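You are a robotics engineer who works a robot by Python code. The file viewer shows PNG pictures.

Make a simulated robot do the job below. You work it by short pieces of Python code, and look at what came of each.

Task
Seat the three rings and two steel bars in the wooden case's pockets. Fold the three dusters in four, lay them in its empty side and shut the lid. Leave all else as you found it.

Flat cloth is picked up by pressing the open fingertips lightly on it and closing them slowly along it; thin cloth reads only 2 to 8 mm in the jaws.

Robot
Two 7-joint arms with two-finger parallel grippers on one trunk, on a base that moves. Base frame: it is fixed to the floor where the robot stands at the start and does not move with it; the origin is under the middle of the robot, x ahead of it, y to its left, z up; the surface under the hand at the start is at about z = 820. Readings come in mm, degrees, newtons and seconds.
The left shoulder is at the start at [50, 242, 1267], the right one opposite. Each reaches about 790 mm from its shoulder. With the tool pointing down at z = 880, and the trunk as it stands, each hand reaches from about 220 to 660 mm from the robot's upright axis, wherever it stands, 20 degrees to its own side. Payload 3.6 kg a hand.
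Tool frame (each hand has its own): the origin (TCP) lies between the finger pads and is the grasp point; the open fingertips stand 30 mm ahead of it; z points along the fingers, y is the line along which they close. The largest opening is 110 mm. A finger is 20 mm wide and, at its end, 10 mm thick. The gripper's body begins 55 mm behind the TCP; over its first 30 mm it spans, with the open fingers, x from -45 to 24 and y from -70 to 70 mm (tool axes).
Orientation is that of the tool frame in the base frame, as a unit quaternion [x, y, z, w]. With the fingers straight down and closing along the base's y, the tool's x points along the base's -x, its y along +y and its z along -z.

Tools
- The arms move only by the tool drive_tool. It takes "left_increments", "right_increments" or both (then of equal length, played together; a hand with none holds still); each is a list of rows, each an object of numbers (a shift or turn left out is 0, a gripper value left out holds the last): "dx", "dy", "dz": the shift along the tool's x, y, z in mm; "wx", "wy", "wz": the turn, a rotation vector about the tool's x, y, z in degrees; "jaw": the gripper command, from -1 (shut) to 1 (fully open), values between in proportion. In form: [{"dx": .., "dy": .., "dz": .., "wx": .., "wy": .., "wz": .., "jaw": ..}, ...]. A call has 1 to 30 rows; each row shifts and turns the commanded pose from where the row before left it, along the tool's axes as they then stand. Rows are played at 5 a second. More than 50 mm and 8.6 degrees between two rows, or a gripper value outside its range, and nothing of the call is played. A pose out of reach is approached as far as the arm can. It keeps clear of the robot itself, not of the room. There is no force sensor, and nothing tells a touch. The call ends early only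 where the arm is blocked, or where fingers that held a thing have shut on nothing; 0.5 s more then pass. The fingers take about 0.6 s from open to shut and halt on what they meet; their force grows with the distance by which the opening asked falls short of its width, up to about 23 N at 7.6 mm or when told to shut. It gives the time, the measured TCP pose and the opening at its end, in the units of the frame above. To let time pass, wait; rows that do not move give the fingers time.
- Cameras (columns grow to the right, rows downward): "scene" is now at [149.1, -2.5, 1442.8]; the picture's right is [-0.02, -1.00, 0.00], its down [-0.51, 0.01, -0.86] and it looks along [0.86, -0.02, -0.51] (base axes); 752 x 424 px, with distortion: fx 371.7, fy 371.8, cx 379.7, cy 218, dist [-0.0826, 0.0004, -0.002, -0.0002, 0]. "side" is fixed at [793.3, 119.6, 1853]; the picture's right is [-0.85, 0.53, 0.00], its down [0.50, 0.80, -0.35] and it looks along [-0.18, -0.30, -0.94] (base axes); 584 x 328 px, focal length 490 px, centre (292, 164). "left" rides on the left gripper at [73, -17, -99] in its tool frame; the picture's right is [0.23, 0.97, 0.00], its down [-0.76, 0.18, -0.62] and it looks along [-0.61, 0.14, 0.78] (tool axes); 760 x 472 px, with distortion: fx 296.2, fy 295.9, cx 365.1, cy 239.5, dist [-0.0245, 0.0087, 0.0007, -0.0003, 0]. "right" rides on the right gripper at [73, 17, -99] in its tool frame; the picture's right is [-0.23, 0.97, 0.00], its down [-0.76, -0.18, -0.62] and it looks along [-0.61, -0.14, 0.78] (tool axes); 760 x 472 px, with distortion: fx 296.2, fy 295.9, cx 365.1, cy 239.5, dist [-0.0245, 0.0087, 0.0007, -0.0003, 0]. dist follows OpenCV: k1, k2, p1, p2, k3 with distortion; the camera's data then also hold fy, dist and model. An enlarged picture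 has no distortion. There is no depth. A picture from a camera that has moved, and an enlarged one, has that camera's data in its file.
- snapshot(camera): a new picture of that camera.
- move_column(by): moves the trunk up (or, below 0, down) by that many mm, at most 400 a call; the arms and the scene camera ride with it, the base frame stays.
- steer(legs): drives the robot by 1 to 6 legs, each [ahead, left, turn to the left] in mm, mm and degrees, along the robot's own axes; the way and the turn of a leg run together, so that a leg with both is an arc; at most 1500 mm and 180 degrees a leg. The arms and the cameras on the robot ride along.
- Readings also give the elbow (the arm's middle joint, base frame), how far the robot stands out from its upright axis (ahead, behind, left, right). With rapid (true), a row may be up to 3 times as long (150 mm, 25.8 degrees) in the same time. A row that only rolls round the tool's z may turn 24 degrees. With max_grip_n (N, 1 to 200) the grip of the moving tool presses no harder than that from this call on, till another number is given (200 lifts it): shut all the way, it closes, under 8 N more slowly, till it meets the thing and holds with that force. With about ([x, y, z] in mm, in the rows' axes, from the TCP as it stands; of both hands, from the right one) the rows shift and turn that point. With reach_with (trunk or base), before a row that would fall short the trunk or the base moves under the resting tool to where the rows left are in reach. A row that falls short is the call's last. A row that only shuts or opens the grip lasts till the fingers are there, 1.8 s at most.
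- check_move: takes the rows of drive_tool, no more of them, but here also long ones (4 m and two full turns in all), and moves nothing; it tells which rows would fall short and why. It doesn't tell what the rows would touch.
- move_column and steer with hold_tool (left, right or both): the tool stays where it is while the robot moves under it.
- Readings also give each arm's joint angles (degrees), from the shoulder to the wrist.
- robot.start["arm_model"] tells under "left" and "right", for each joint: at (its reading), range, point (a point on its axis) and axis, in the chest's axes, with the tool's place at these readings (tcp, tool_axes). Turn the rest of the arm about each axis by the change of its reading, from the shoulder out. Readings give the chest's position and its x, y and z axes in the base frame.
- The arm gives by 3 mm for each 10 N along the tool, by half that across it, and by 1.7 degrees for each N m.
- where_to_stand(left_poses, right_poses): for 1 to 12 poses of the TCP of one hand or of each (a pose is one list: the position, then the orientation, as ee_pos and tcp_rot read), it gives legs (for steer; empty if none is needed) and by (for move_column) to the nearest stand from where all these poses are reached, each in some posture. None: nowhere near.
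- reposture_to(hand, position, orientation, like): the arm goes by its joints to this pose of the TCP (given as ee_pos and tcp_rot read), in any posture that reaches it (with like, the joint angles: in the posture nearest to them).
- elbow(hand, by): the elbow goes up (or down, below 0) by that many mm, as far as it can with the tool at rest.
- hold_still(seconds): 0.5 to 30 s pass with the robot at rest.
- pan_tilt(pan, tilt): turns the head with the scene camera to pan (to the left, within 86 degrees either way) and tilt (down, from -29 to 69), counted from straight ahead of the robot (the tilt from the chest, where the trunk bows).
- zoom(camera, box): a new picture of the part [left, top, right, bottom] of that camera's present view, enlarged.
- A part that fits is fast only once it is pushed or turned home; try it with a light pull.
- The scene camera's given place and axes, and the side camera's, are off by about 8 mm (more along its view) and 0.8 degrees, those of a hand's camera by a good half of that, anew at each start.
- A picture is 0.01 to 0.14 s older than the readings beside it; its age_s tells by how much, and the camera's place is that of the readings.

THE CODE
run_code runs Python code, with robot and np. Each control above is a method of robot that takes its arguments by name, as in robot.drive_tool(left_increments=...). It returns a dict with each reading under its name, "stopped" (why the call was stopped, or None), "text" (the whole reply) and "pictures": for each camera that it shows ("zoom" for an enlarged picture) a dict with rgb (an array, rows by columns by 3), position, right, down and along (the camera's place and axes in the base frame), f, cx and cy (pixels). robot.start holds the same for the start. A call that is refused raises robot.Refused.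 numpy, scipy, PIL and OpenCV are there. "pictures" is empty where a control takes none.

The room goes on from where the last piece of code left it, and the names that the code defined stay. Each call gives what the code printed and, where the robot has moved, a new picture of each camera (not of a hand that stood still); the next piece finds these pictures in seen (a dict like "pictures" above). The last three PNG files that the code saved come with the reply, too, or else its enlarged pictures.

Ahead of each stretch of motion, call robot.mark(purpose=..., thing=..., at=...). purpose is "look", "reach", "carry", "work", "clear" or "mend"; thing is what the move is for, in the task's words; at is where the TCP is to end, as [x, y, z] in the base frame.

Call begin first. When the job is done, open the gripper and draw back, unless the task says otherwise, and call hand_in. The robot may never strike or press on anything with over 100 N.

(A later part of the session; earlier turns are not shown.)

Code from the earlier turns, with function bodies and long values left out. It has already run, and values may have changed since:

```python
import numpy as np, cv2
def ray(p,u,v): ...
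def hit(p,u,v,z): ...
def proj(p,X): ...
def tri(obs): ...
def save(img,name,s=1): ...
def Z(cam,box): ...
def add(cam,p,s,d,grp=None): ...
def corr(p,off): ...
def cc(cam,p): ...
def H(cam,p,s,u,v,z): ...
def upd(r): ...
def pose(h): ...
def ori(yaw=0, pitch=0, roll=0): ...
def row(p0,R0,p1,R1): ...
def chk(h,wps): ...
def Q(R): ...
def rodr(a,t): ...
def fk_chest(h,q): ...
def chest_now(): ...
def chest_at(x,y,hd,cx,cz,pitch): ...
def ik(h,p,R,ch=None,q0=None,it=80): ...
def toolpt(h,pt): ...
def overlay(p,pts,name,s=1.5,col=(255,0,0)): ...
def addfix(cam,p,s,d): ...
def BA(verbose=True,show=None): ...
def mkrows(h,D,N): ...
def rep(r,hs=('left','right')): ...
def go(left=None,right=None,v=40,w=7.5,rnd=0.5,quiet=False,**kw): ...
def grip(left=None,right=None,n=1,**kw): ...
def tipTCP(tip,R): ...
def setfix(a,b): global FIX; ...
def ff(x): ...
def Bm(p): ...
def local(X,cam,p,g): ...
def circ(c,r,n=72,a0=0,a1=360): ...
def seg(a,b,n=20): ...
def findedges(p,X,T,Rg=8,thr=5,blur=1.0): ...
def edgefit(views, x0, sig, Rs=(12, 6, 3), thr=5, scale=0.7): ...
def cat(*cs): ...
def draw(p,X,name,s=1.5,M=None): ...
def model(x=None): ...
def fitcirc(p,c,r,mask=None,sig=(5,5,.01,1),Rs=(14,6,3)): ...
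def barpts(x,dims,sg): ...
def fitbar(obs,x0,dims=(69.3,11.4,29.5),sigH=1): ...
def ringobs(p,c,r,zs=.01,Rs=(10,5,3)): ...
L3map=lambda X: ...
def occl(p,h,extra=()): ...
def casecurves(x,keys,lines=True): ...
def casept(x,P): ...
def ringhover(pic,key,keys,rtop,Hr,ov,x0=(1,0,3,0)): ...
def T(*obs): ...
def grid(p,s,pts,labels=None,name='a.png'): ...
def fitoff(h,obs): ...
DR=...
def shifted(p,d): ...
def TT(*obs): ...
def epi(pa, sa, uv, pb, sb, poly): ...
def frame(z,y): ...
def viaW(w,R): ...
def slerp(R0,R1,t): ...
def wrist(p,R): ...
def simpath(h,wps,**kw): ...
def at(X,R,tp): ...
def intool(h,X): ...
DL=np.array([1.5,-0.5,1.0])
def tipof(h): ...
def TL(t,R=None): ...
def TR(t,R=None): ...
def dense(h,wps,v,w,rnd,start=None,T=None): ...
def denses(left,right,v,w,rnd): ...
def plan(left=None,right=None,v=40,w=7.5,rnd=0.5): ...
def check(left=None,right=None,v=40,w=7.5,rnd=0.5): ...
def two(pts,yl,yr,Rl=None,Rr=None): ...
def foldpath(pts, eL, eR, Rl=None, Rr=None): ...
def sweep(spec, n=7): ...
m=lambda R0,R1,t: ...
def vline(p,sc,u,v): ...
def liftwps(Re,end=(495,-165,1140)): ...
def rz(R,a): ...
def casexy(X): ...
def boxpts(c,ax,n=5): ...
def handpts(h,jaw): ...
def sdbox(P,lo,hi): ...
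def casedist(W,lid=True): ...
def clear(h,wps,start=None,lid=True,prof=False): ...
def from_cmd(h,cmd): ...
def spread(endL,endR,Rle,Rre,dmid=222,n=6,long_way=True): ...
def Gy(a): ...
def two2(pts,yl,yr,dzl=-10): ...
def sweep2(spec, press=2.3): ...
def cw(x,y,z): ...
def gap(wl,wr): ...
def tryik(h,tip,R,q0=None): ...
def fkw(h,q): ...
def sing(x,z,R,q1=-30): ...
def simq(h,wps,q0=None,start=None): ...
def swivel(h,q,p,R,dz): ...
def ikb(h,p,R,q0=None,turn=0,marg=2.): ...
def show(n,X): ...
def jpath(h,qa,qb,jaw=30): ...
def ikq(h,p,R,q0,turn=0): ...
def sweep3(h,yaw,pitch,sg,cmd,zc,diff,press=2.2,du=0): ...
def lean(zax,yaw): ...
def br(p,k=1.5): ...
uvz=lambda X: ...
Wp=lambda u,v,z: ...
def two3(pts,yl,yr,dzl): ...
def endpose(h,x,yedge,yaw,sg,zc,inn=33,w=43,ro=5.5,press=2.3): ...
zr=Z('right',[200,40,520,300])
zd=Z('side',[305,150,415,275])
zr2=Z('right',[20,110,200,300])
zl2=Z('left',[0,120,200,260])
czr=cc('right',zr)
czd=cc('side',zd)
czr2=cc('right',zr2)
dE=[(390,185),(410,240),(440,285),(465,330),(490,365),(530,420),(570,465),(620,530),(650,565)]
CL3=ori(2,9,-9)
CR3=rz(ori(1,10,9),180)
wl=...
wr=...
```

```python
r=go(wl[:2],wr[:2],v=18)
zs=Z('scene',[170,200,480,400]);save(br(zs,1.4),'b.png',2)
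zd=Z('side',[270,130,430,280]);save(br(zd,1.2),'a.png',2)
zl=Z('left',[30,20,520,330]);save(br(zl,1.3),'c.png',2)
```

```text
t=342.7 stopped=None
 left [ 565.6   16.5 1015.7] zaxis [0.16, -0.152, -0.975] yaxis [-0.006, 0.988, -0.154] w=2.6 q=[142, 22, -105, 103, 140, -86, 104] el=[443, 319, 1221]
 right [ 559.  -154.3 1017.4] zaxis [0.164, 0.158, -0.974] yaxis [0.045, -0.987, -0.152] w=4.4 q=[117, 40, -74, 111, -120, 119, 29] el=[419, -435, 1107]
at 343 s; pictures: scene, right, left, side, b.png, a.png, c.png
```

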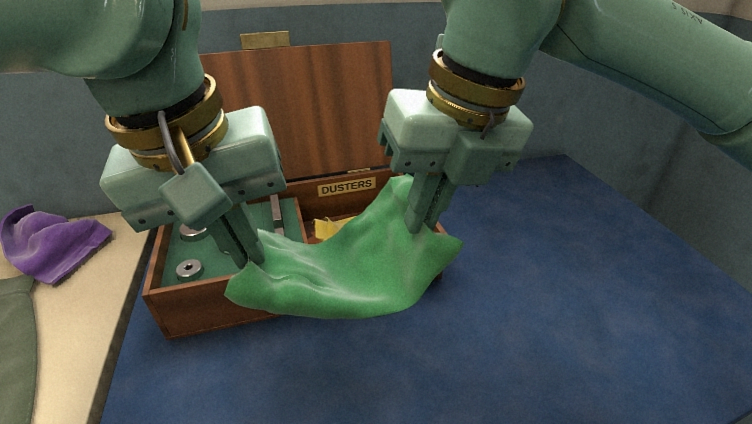

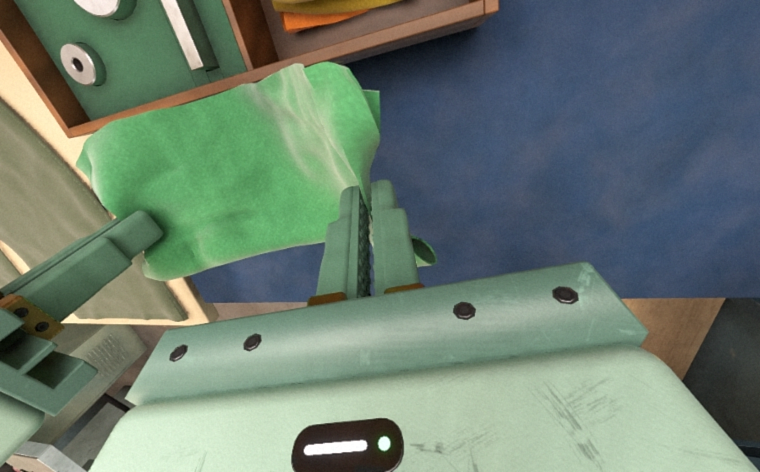

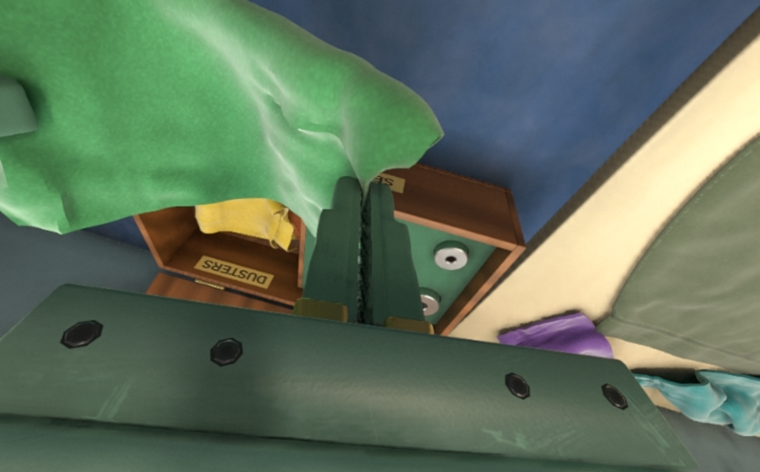

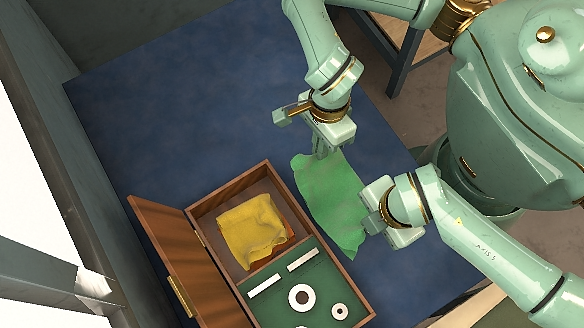

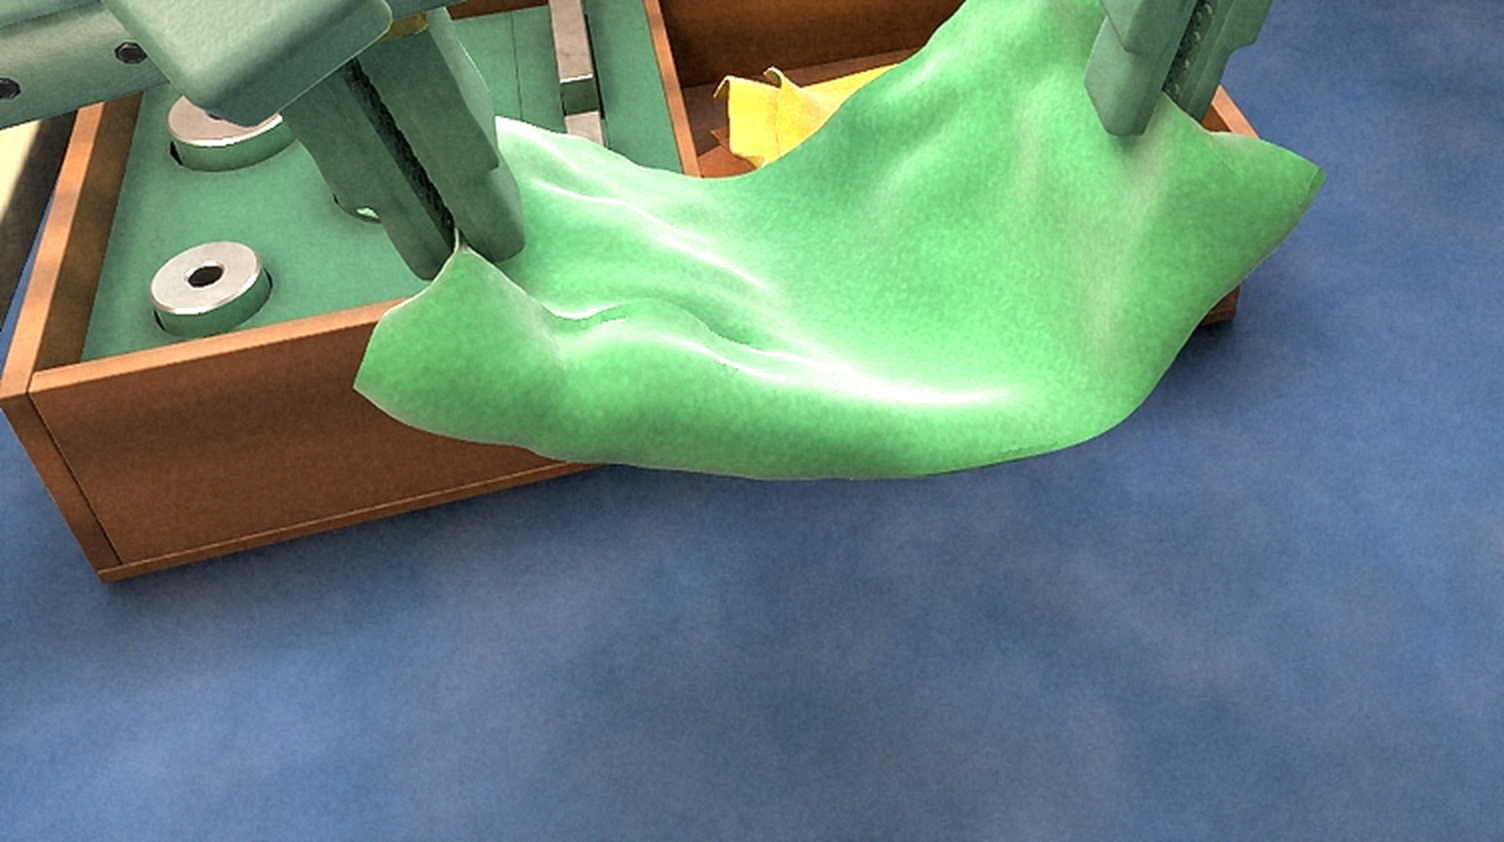

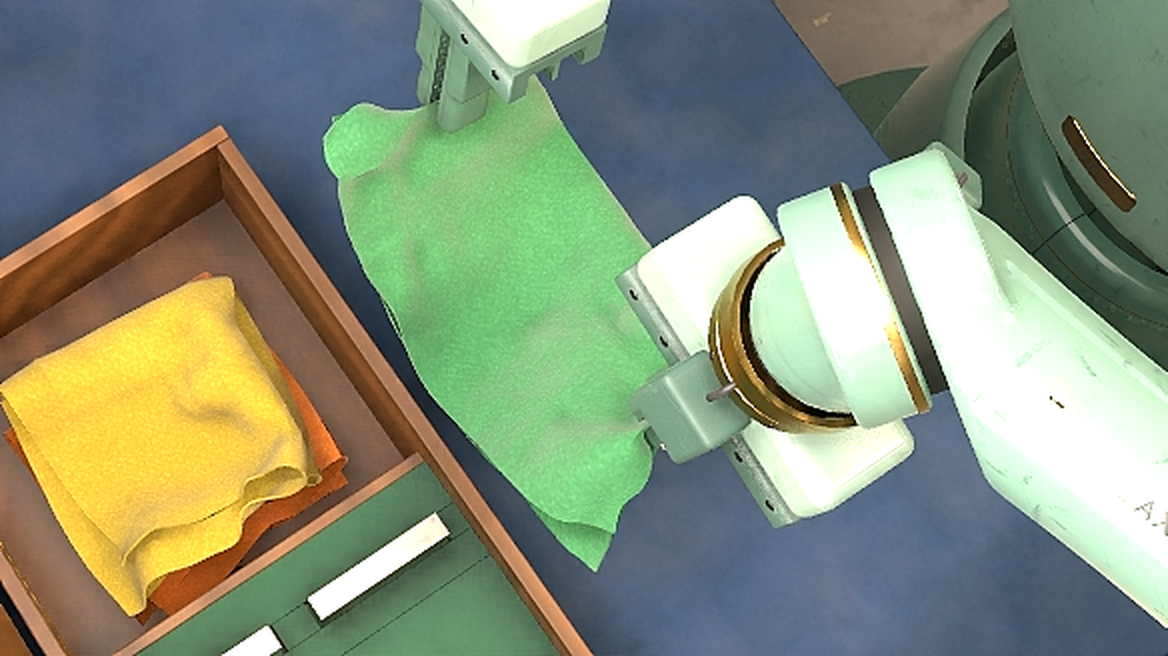

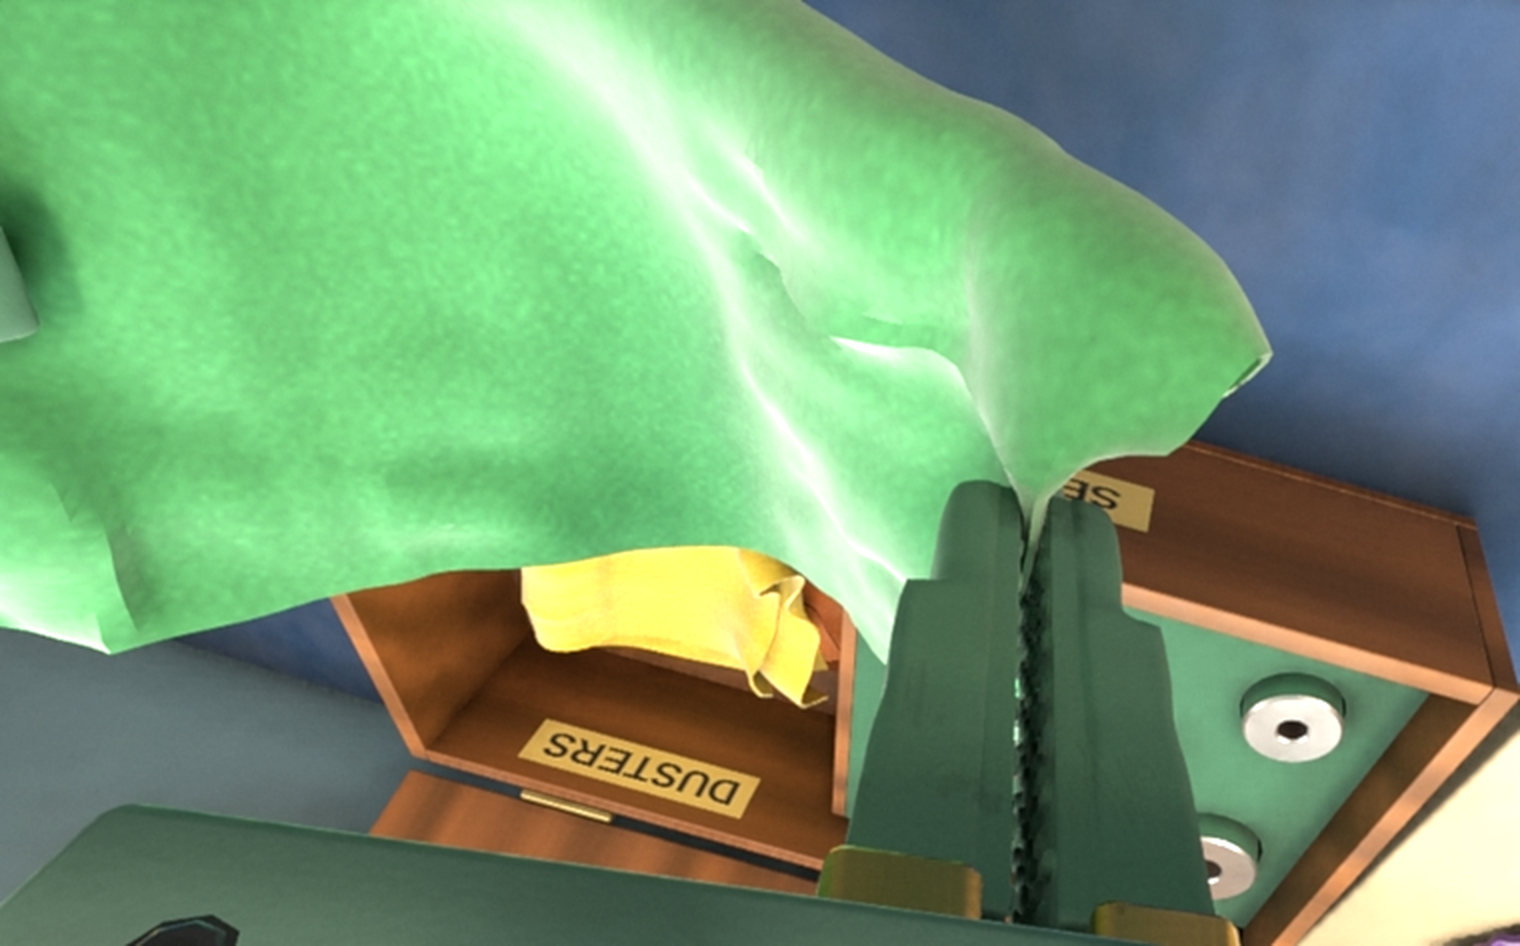

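```python
czs,czd,czl=cc('scene',zs),cc('side',zd),cc('left',zl)
tl,tr=tipof('left'),tipof('right')
a=TT((czs,2,355,387),(czl,2,1270,353));print('near-left',(a[0]-tl).round(),a[1])
a=TT((czd,2,597,571),(cc('right',seen['right']),1,78,163));print('far-left',(a[0]-tl).round(),a[1])
a=TT((czd,2,332,116),(cc('right',seen['right']),1,379,91));print('far-right',(a[0]-tr).round(),a[1])
a=TT((czs,2,1326,175),(cc('right',seen['right']),1,437,262));print('near-right',(a[0]-tr).round(),a[1])
wl=[(TL([690,-48,1010],CL3),CL3,0),(TL(cw(101,135,962),CL3),CL3,0),(TL(cw(103,133,900),CL3),CL3,0,14),(TL(cw(103,131,866),CL3),CL3,0,9)]
wr=[(TR([688,-188,1036],CR3),CR3,0),(TR(cw(100,27,1042),CR3),CR3,0),(TR(cw(100,26,1003),CR3),CR3,0,14),(TR(cw(100,26,964),CR3),CR3,0,9)]
print(simq('left',wl)[::6].round());print(simq('right',wr)[::8].round());a=clear('left',wl);b=clear('right',wr);g=gap(wl,wr)
```

```text
near-left [-37.  23.  -3.] [0.3, 0.3]
far-left [ 48.  38. -12.] [7.0, 7.0]
far-right [ 49. -13.  22.] [1.2, 1.2]
near-right [-42. -27.   4.] [0.6, 0.6]
[[ 142.   22. -105.  103.  140.  -86.  104.    0.  443.  319. 1220.]
 [ 139.   15. -105.   88.  142.  -90.   98.    0.  457.  284. 1211.]
 [ 132.   -1. -104.   54.  146.  -99.   86.    0.  475.  195. 1179.]
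 [ 121.  -20. -104.   16.  145. -103.   71.    0.  464.   95. 1115.]
 [ 119.  -16. -106.   25.  142.  -96.   72.    0.  475.  114. 1107.]
 [ 117.  -15. -107.   28.  139.  -92.   72.    0.  479.  119. 1095.]
 [ 115.  -15. -108.   29.  138.  -89.   72.    0.  481.  121. 1085.]]
[[ 117.   40.  -74.  111. -120.  119.   29.    0.  419. -435. 1106.]
 [ 121.   37.  -78.   94. -120.  119.   16.    0.  427. -419. 1124.]
 [ 125.   24.  -85.   58. -120.  119.   -7.    0.  453. -356. 1148.]
 [ 121.   25.  -84.   60. -120.  115.   -5.    0.  457. -361. 1127.]
 [ 118.   26.  -83.   63. -121.  112.   -2.    0.  458. -368. 1111.]]
left clearance [case, table] {'cam': [63.1, 147.4], 'body': [36.4, 115.9], 'wrist': [103.5, 182.9], 'fingers': [27.6, 42.4]}
right clearance [case, table] {'cam': [68.3, 267.5], 'body': [124.5, 213.2], 'wrist': [134.8, 279.8], 'fingers': [56.3, 140.2]}
hand gap 38.8
at 343 s; pictures: none, as the robot has not moved
```

```python
CL4=ori(2,12,-10)
wl=[(TL([690,-48,1010],CL4),CL4,0),(TL(cw(100,135,962),CL4),CL4,0),(TL(cw(102,133,900),CL3),CL3,0,14),(TL(cw(102,131,866),CL3),CL3,0,9)]
print(simq('left',wl)[::6].round());a=clear('left',wl);g=gap(wl,wr)
if min(a,b,g)>12 and check(wl,wr,v=22):
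    robot.mark(purpose='carry',thing='green duster',at=[float(v) for v in wl[-1][0]])
    r=go(wl,wr,v=22)
    zd=Z('side',[180,150,340,290]);save(br(zd,1.2),'a.png',2)
    zl=Z('left',[130,20,560,330]);save(br(zl,1.4),'c.png',2)
    zr=Z('right',[100,0,560,330]);save(br(zr,1.3),'b.png',2)
    print(casexy(tipof('left')),casexy(tipof('right')))
```

```text
[[ 142.   22. -105.  103.  140.  -86.  104.    0.  443.  319. 1220.]
 [ 139.   16. -104.   89.  141.  -89.   99.    0.  457.  287. 1212.]
 [ 133.    2. -103.   59.  142.  -94.   87.    0.  475.  209. 1182.]
 [ 123.  -12. -103.   33.  140.  -95.   76.    0.  477.  134. 1130.]
 [ 120.  -14. -104.   30.  139.  -94.   74.    0.  479.  126. 1110.]
 [ 117.  -14. -105.   29.  137.  -92.   73.    0.  480.  122. 1094.]
 [ 115.  -14. -106.   30.  136.  -90.   72.    0.  482.  123. 1085.]]
left clearance [case, table] {'cam': [63.2, 147.4], 'body': [36.4, 115.9], 'wrist': [103.5, 182.9], 'fingers': [27.6, 42.4]}
hand gap 41.0
21 rows: every row is in reach
t=347.3 stopped=None
 left [737.7 -88.  895.3] zaxis [0.159, -0.145, -0.977] yaxis [-0.012, 0.989, -0.149] w=2.6 q=[114, -14, -103, 30, 132, -91, 73] el=[483, 123, 1080]
 right [ 732.7 -199.6  988.7] zaxis [0.17, 0.166, -0.971] yaxis [0.048, -0.986, -0.16] w=4.4 q=[117, 27, -84, 65, -120, 110, -1] el=[457, -373, 1104]
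[[102.9 131.9 865. ]] [[100.5  25.7 963.4]]
at 347 s; pictures: scene, right, left, side, a.png, c.png, b.png
```

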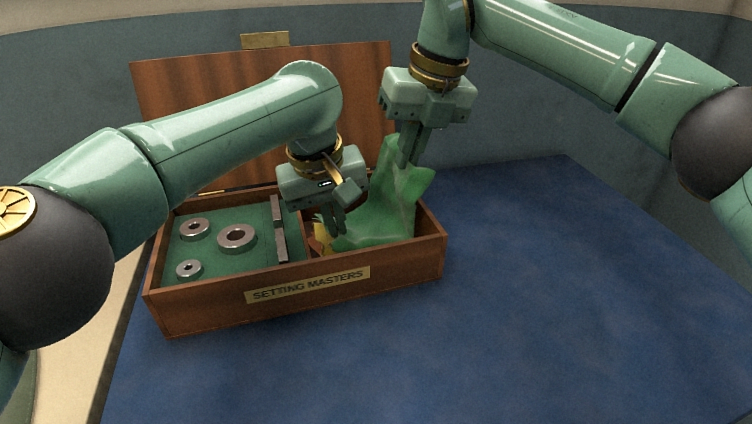

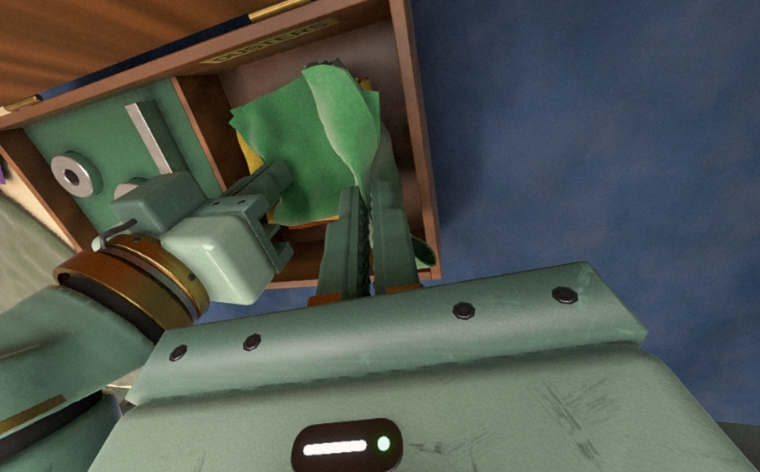

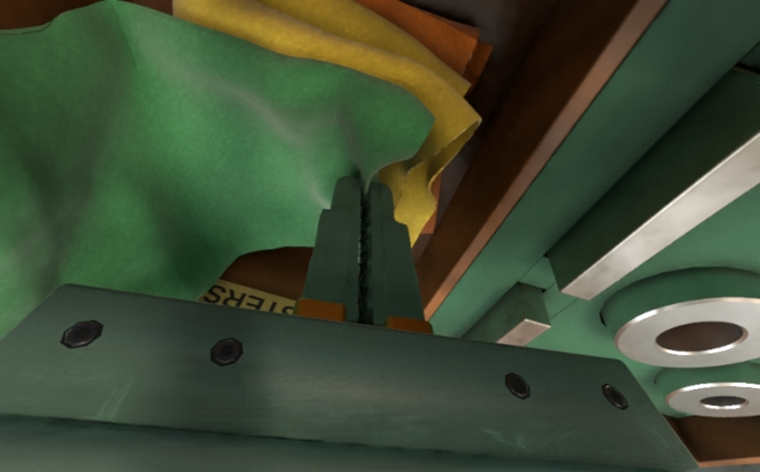

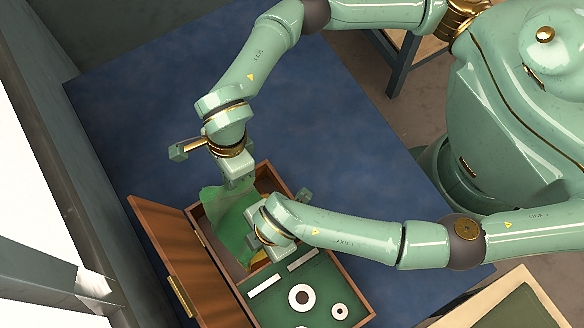

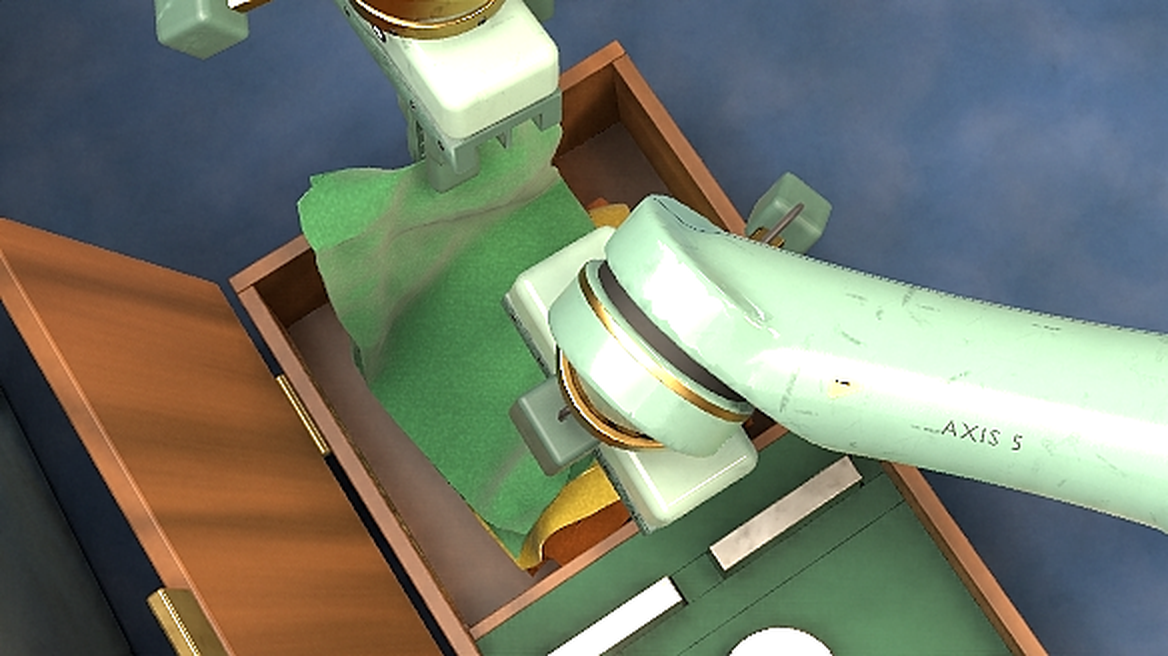

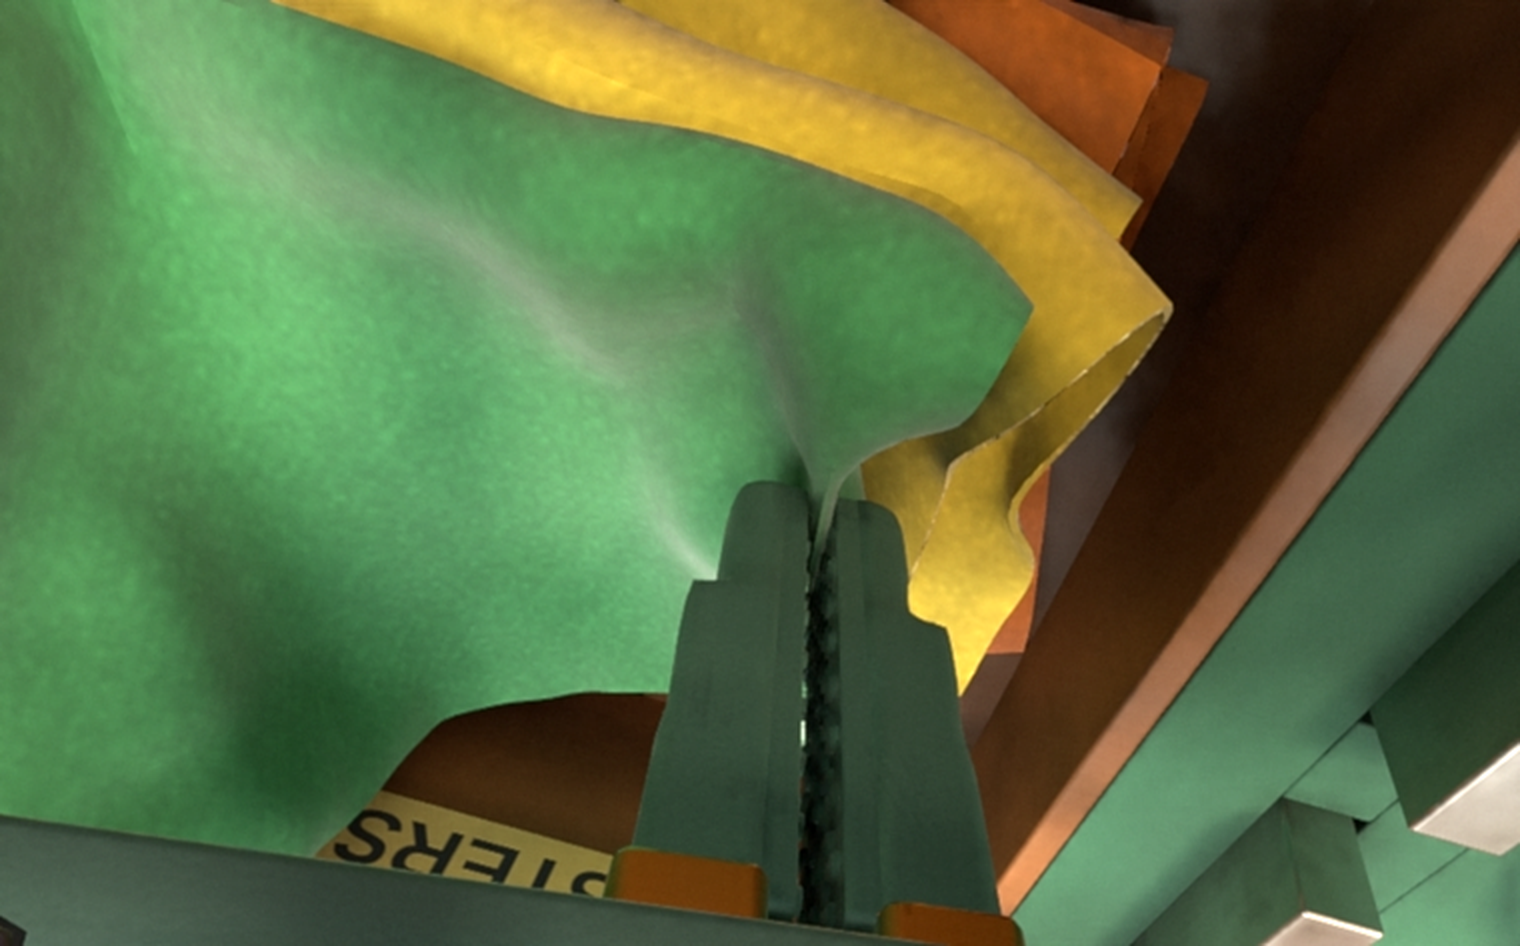

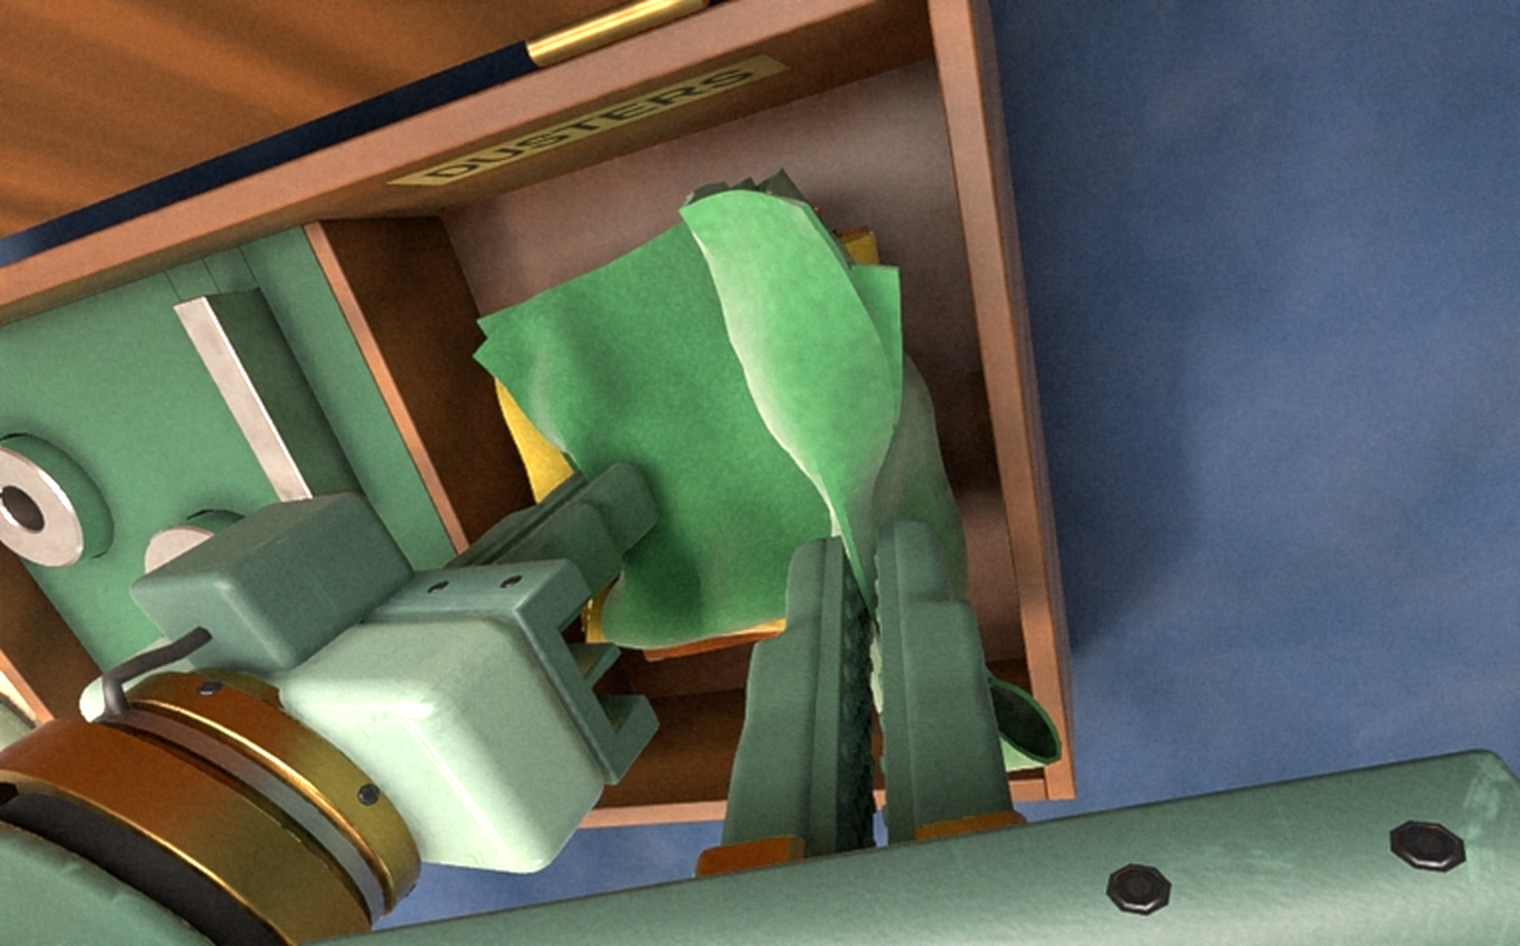

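```python
CL5=ori(2,9,-6);PL=ori(-35,25,-5)
wl=[(TL(cw(102,139,867),CL5),CL5,21,4),(TL(cw(102,143,885),CL5),CL5,22,8),(TL(cw(99,147,935),CL3),CL3,22,20),(TL([660,40,985],ori(-12,16,-7)),ori(-12,16,-7),22),(TL([585,135,1000],PL),PL,22)]
print(simq('left',wl)[::6].round());a=clear('left',wl,prof=True);g=gap(wl,None)
```

```text
[[ 113.  -14. -103.   29.  132.  -91.   73.    0.  482.  122. 1079.]
 [ 114.  -15. -103.   28.  133.  -93.   74.    0.  481.  119. 1081.]
 [ 116.  -14. -103.   29.  134.  -96.   75.    0.  482.  123. 1091.]
 [ 120.  -10. -101.   36.  137.  -97.   78.    0.  485.  146. 1118.]
 [ 128.   11. -100.   72.  133.  -92.   82.    0.  486.  260. 1159.]
 [ 132.   30.  -97.   97.  130.  -91.   78.    0.  454.  361. 1170.]
 [ 132.   50.  -91.  116.  129.  -90.   62.    0.  403.  449. 1145.]]
left clearance [case, table] {'cam': [62.3, 146.6], 'body': [35.8, 115.3], 'wrist': [102.9, 182.2], 'fingers': [11.6, 41.5]}
{'cam': [62.0, 63.0, 65.0, 72.0, 83.0, 103.0, 126.0, 143.0, 161.0, 181.0, 196.0, 208.0, 226.0, 231.0], 'body': [36.0, 36.0, 40.0, 48.0, 58.0, 78.0, 96.0, 116.0, 127.0, 141.0, 150.0, 158.0, 174.0, 179.0], 'wrist': [103.0, 104.0, 107.0, 110.0, 112.0, 118.0, 126.0, 148.0, 179.0, 206.0, 217.0, 225.0, 240.0, 244.0], 'fingers': [27.0, 25.0, 14.0, 13.0, 14.0, 21.0, 35.0, 41.0, 57.0, 72.0, 78.0, 84.0, 94.0, 97.0]}
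hand gap 38.5
at 347 s; pictures: none, as the robot has not moved
```

```python
if min(a,g)>8 and check(wl,None,v=32):
    robot.mark(purpose='clear',thing='green duster',at=[float(v) for v in wl[-1][0]])
    r=go(wl,None,v=32,rnd=0.4)
    zd=Z('side',[190,160,320,280]);save(br(zd,1.2),'a.png',2)
    zs=Z('scene',[280,120,460,270]);save(br(zs,1.5),'c.png',2)
    zr=Z('right',[190,30,470,280]);save(br(zr,1.3),'b.png',2)
```

```text
18 rows: every row is in reach
t=351.2 stopped=None
 left [ 576.5  144.6 1027. ] zaxis [0.3, -0.319, -0.899] yaxis [0.602, 0.794, -0.081] w=20.7 q=[135, 52, -94, 118, 129, -88, 59] el=[390, 460, 1148]
at 351 s; pictures: scene, left, side, a.png, c.png, b.png
```

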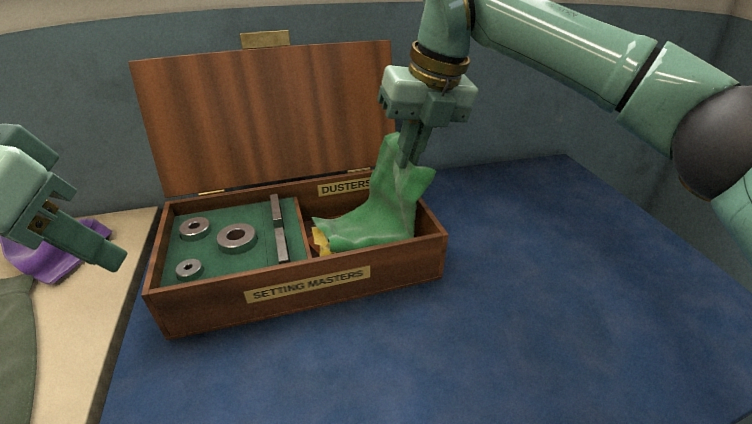

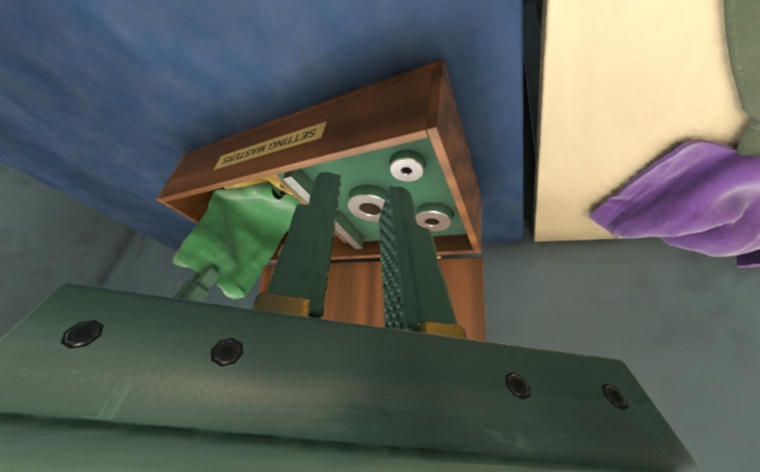

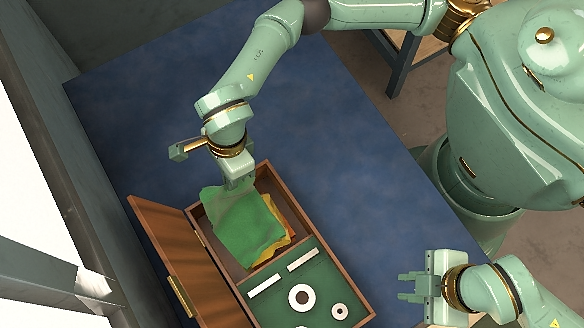

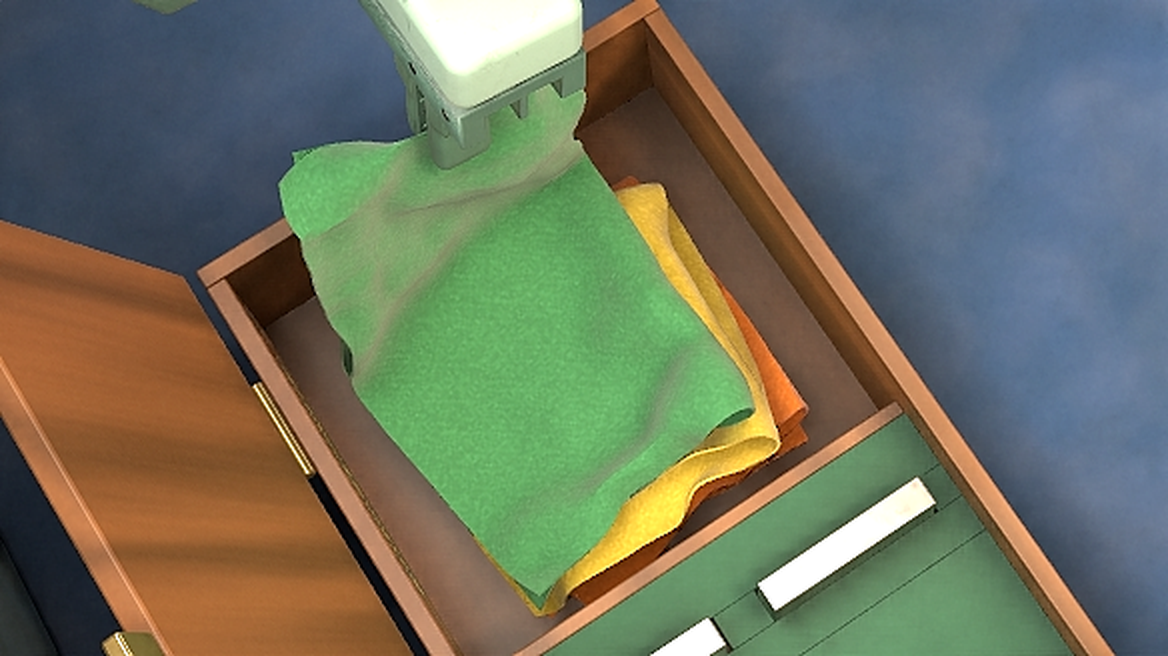

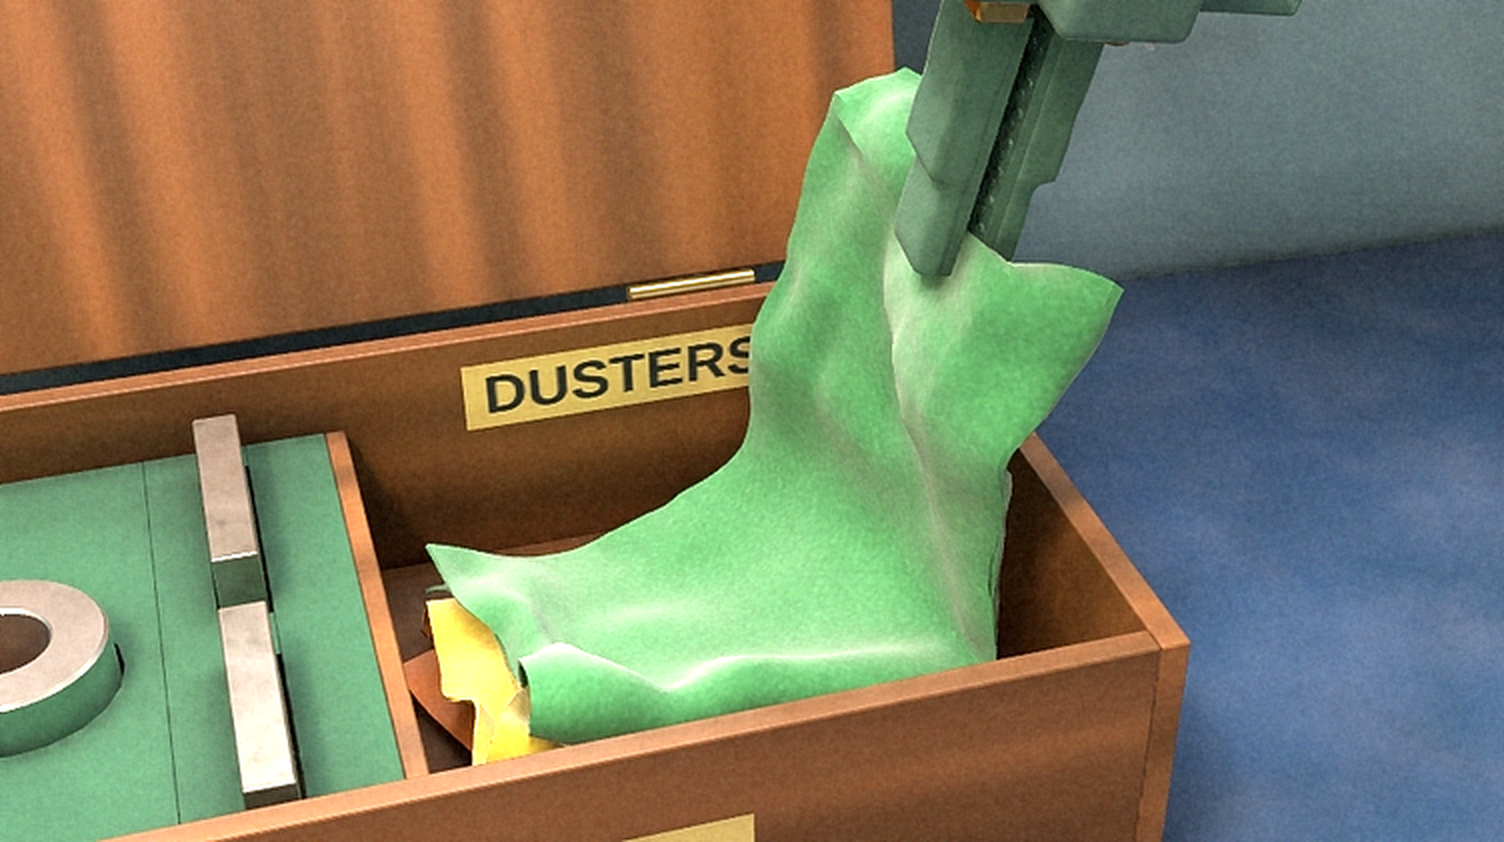

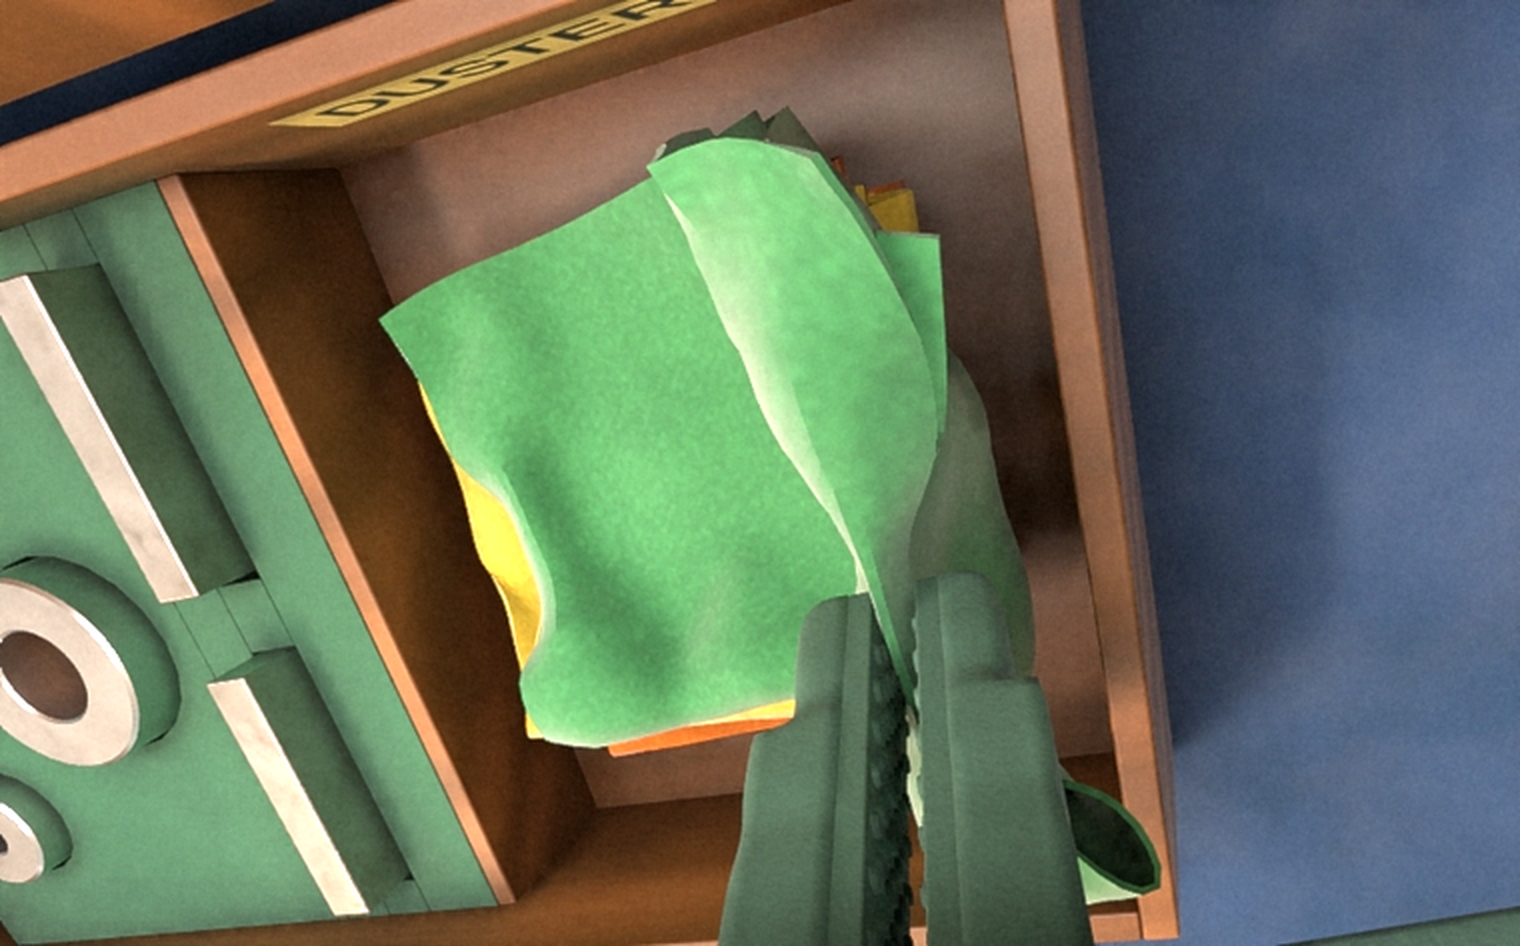

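```python
czs,czd,czr=cc('scene',zs),cc('side',zd),cc('right',zr)
for nm,obs in [('far-left top',[(czs,2,427,545),(czd,2,543,597),(czr,2,380,321)]),('near-left',[(czs,2,522,668),(czd,2,753,412)]),('far-right wing',[(czd,2,292,153),(czr,2,939,236)]),('near-right wing',[(czs,2,1122,290),(czr,2,1157,885)])]:
    a=TT(*obs);print(nm,casexy(a[0]).round(),a[1])
dL=[(543,597),(570,565),(610,530),(630,498),(690,450),(715,425),(753,412)]
sL=[(427,545),(455,598),(495,630),(512,665),(527,690)]
print([casexy(epi(czs,2,uv,czd,2,dL)[0]).round().tolist() for uv in sL[1:4]])
dF=[(543,597),(480,545),(420,470),(355,385),(345,345),(318,290)]
sF=[(427,545),(540,557),(590,543),(660,505),(740,455),(750,400),(755,320)]
print([casexy(epi(czs,2,uv,czd,2,dF)[0]).round().tolist() for uv in sF[1:]])
# reach with more roll at the end of the fold
for pit,ro in [(8,-10),(12,-20),(16,-25),(20,-30),(25,-35)]:
    R=rz(ori(0,pit,ro),180);w=[(TR(cw(103,128,884),R),R,0)];o=simq('right',w);print(pit,ro,o[-1].round(),o[:,7].max().round(1))
```

```text
far-left top [[156. 163. 861.]] [0.8, 1.5, 1.5]
near-left [[ 57. 154. 890.]] [1.7, 1.7]
far-right wing [[149.  12. 990.]] [0.7, 0.7]
near-right wing [[ 58.  -0. 971.]] [1.8, 1.8]
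[[[140.0, 158.0, 852.0]], [[59.0, 158.0, 902.0]], [[90.0, 150.0, 864.0]]]
[[[166.0, 129.0, 842.0]], [[168.0, 112.0, 842.0]], [[171.0, 89.0, 850.0]], [[173.0, 63.0, 862.0]], [[173.0, 60.0, 882.0]], [[170.0, 59.0, 911.0]]]
8 -10 [ 114.    3.  -96.   52. -131.  113.   10.    0.  487. -243. 1088.] 0.0
12 -20 [ 116.   -2. -102.   51. -136.  116.   13.    0.  485. -218. 1093.] 0.0
16 -25 [ 116.   -3. -105.   53. -140.  117.   17.    0.  484. -210. 1094.] 0.0
20 -30 [ 117.   -5. -108.   54. -143.  118.   21.    0.  483. -199. 1095.] 0.0
25 -35 [ 117.   -8. -111.   55. -147.  120.   25.    0.  481. -188. 1093.] 0.0
at 351 s; pictures: none, as the robot has not moved
```

```python
RR=lambda pit,ro:rz(ori(2,pit,ro),180)
wr=[(TR(cw(102,62,950),RR(10,2)),RR(10,2),0),(TR(cw(104,97,924),RR(9,-10)),RR(9,-10),0),(TR(cw(105,119,897),RR(9,-21)),RR(9,-21),0),(TR(cw(105,124,882),RR(9,-27)),RR(9,-27),0,8)]
print(simq('right',wr)[::8].round());a=clear('right',wr,prof=True);g=gap(None,wr) if False else 99
print(check(None,wr,v=14))
```

```text
[[ 117.   27.  -84.   65. -120.  110.   -1.    0.  458. -373. 1104.]
 [ 117.   23.  -86.   64. -123.  110.    2.    0.  466. -351. 1107.]
 [ 119.   10.  -94.   58. -129.  114.    6.    0.  481. -284. 1112.]
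 [ 118.   -2. -103.   47. -134.  118.    5.    0.  484. -216. 1102.]
 [ 116.   -8. -107.   41. -135.  119.    4.    0.  481. -187. 1091.]]
right clearance [case, table] {'cam': [37.6, 181.5], 'body': [27.8, 107.3], 'wrist': [94.4, 173.9], 'fingers': [31.2, 55.5]}
{'cam': [68.0, 68.0, 66.0, 64.0, 60.0, 56.0, 52.0, 47.0, 44.0, 41.0, 40.0, 38.0, 38.0, 38.0], 'body': [124.0, 124.0, 123.0, 120.0, 117.0, 105.0, 92.0, 70.0, 54.0, 45.0, 37.0, 31.0, 28.0, 28.0], 'wrist': [134.0, 134.0, 133.0, 131.0, 127.0, 122.0, 118.0, 113.0, 109.0, 107.0, 104.0, 98.0, 95.0, 94.0], 'fingers': [56.0, 56.0, 55.0, 57.0, 64.0, 73.0, 77.0, 62.0, 49.0, 41.0, 37.0, 33.0, 31.0, 31.0]}
14 rows: every row is in reach
True
at 351 s; pictures: scene, side
```

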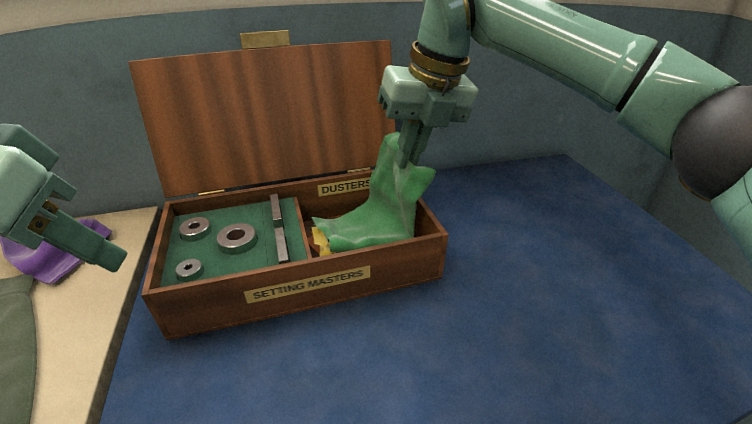

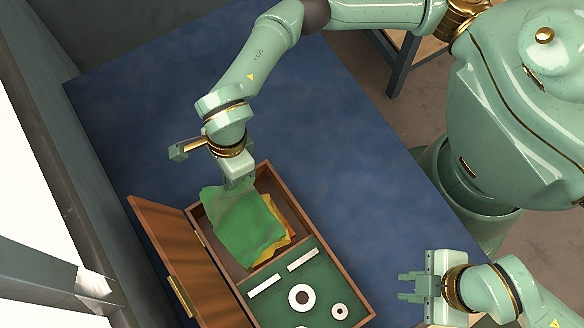

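```python
g=gap(None,wr)
if min(a,g)>12:
    robot.mark(purpose='work',thing='green duster, second fold',at=[float(v) for v in wr[-1][0]])
    r=go(None,wr,v=14)
    zd=Z('side',[190,160,320,280]);save(br(zd,1.2),'a.png',2)
    zs=Z('scene',[280,160,440,270]);save(br(zs,1.5),'c.png',2)
    zr=Z('right',[220,30,560,330]);save(br(zr,1.3),'b.png',2)
    print(casexy(tipof('right')))
```

```text
hand gap 123.1
t=354.4 stopped=None
 right [734.7 -82.8 904.3] zaxis [0.158, -0.452, -0.878] yaxis [-0.044, -0.891, 0.451] w=4.1 q=[116, -9, -109, 40, -135, 119, 4] el=[480, -180, 1089]
[[105.5 123.8 881.8]]
at 355 s; pictures: scene, right, side, a.png, c.png, b.png
```

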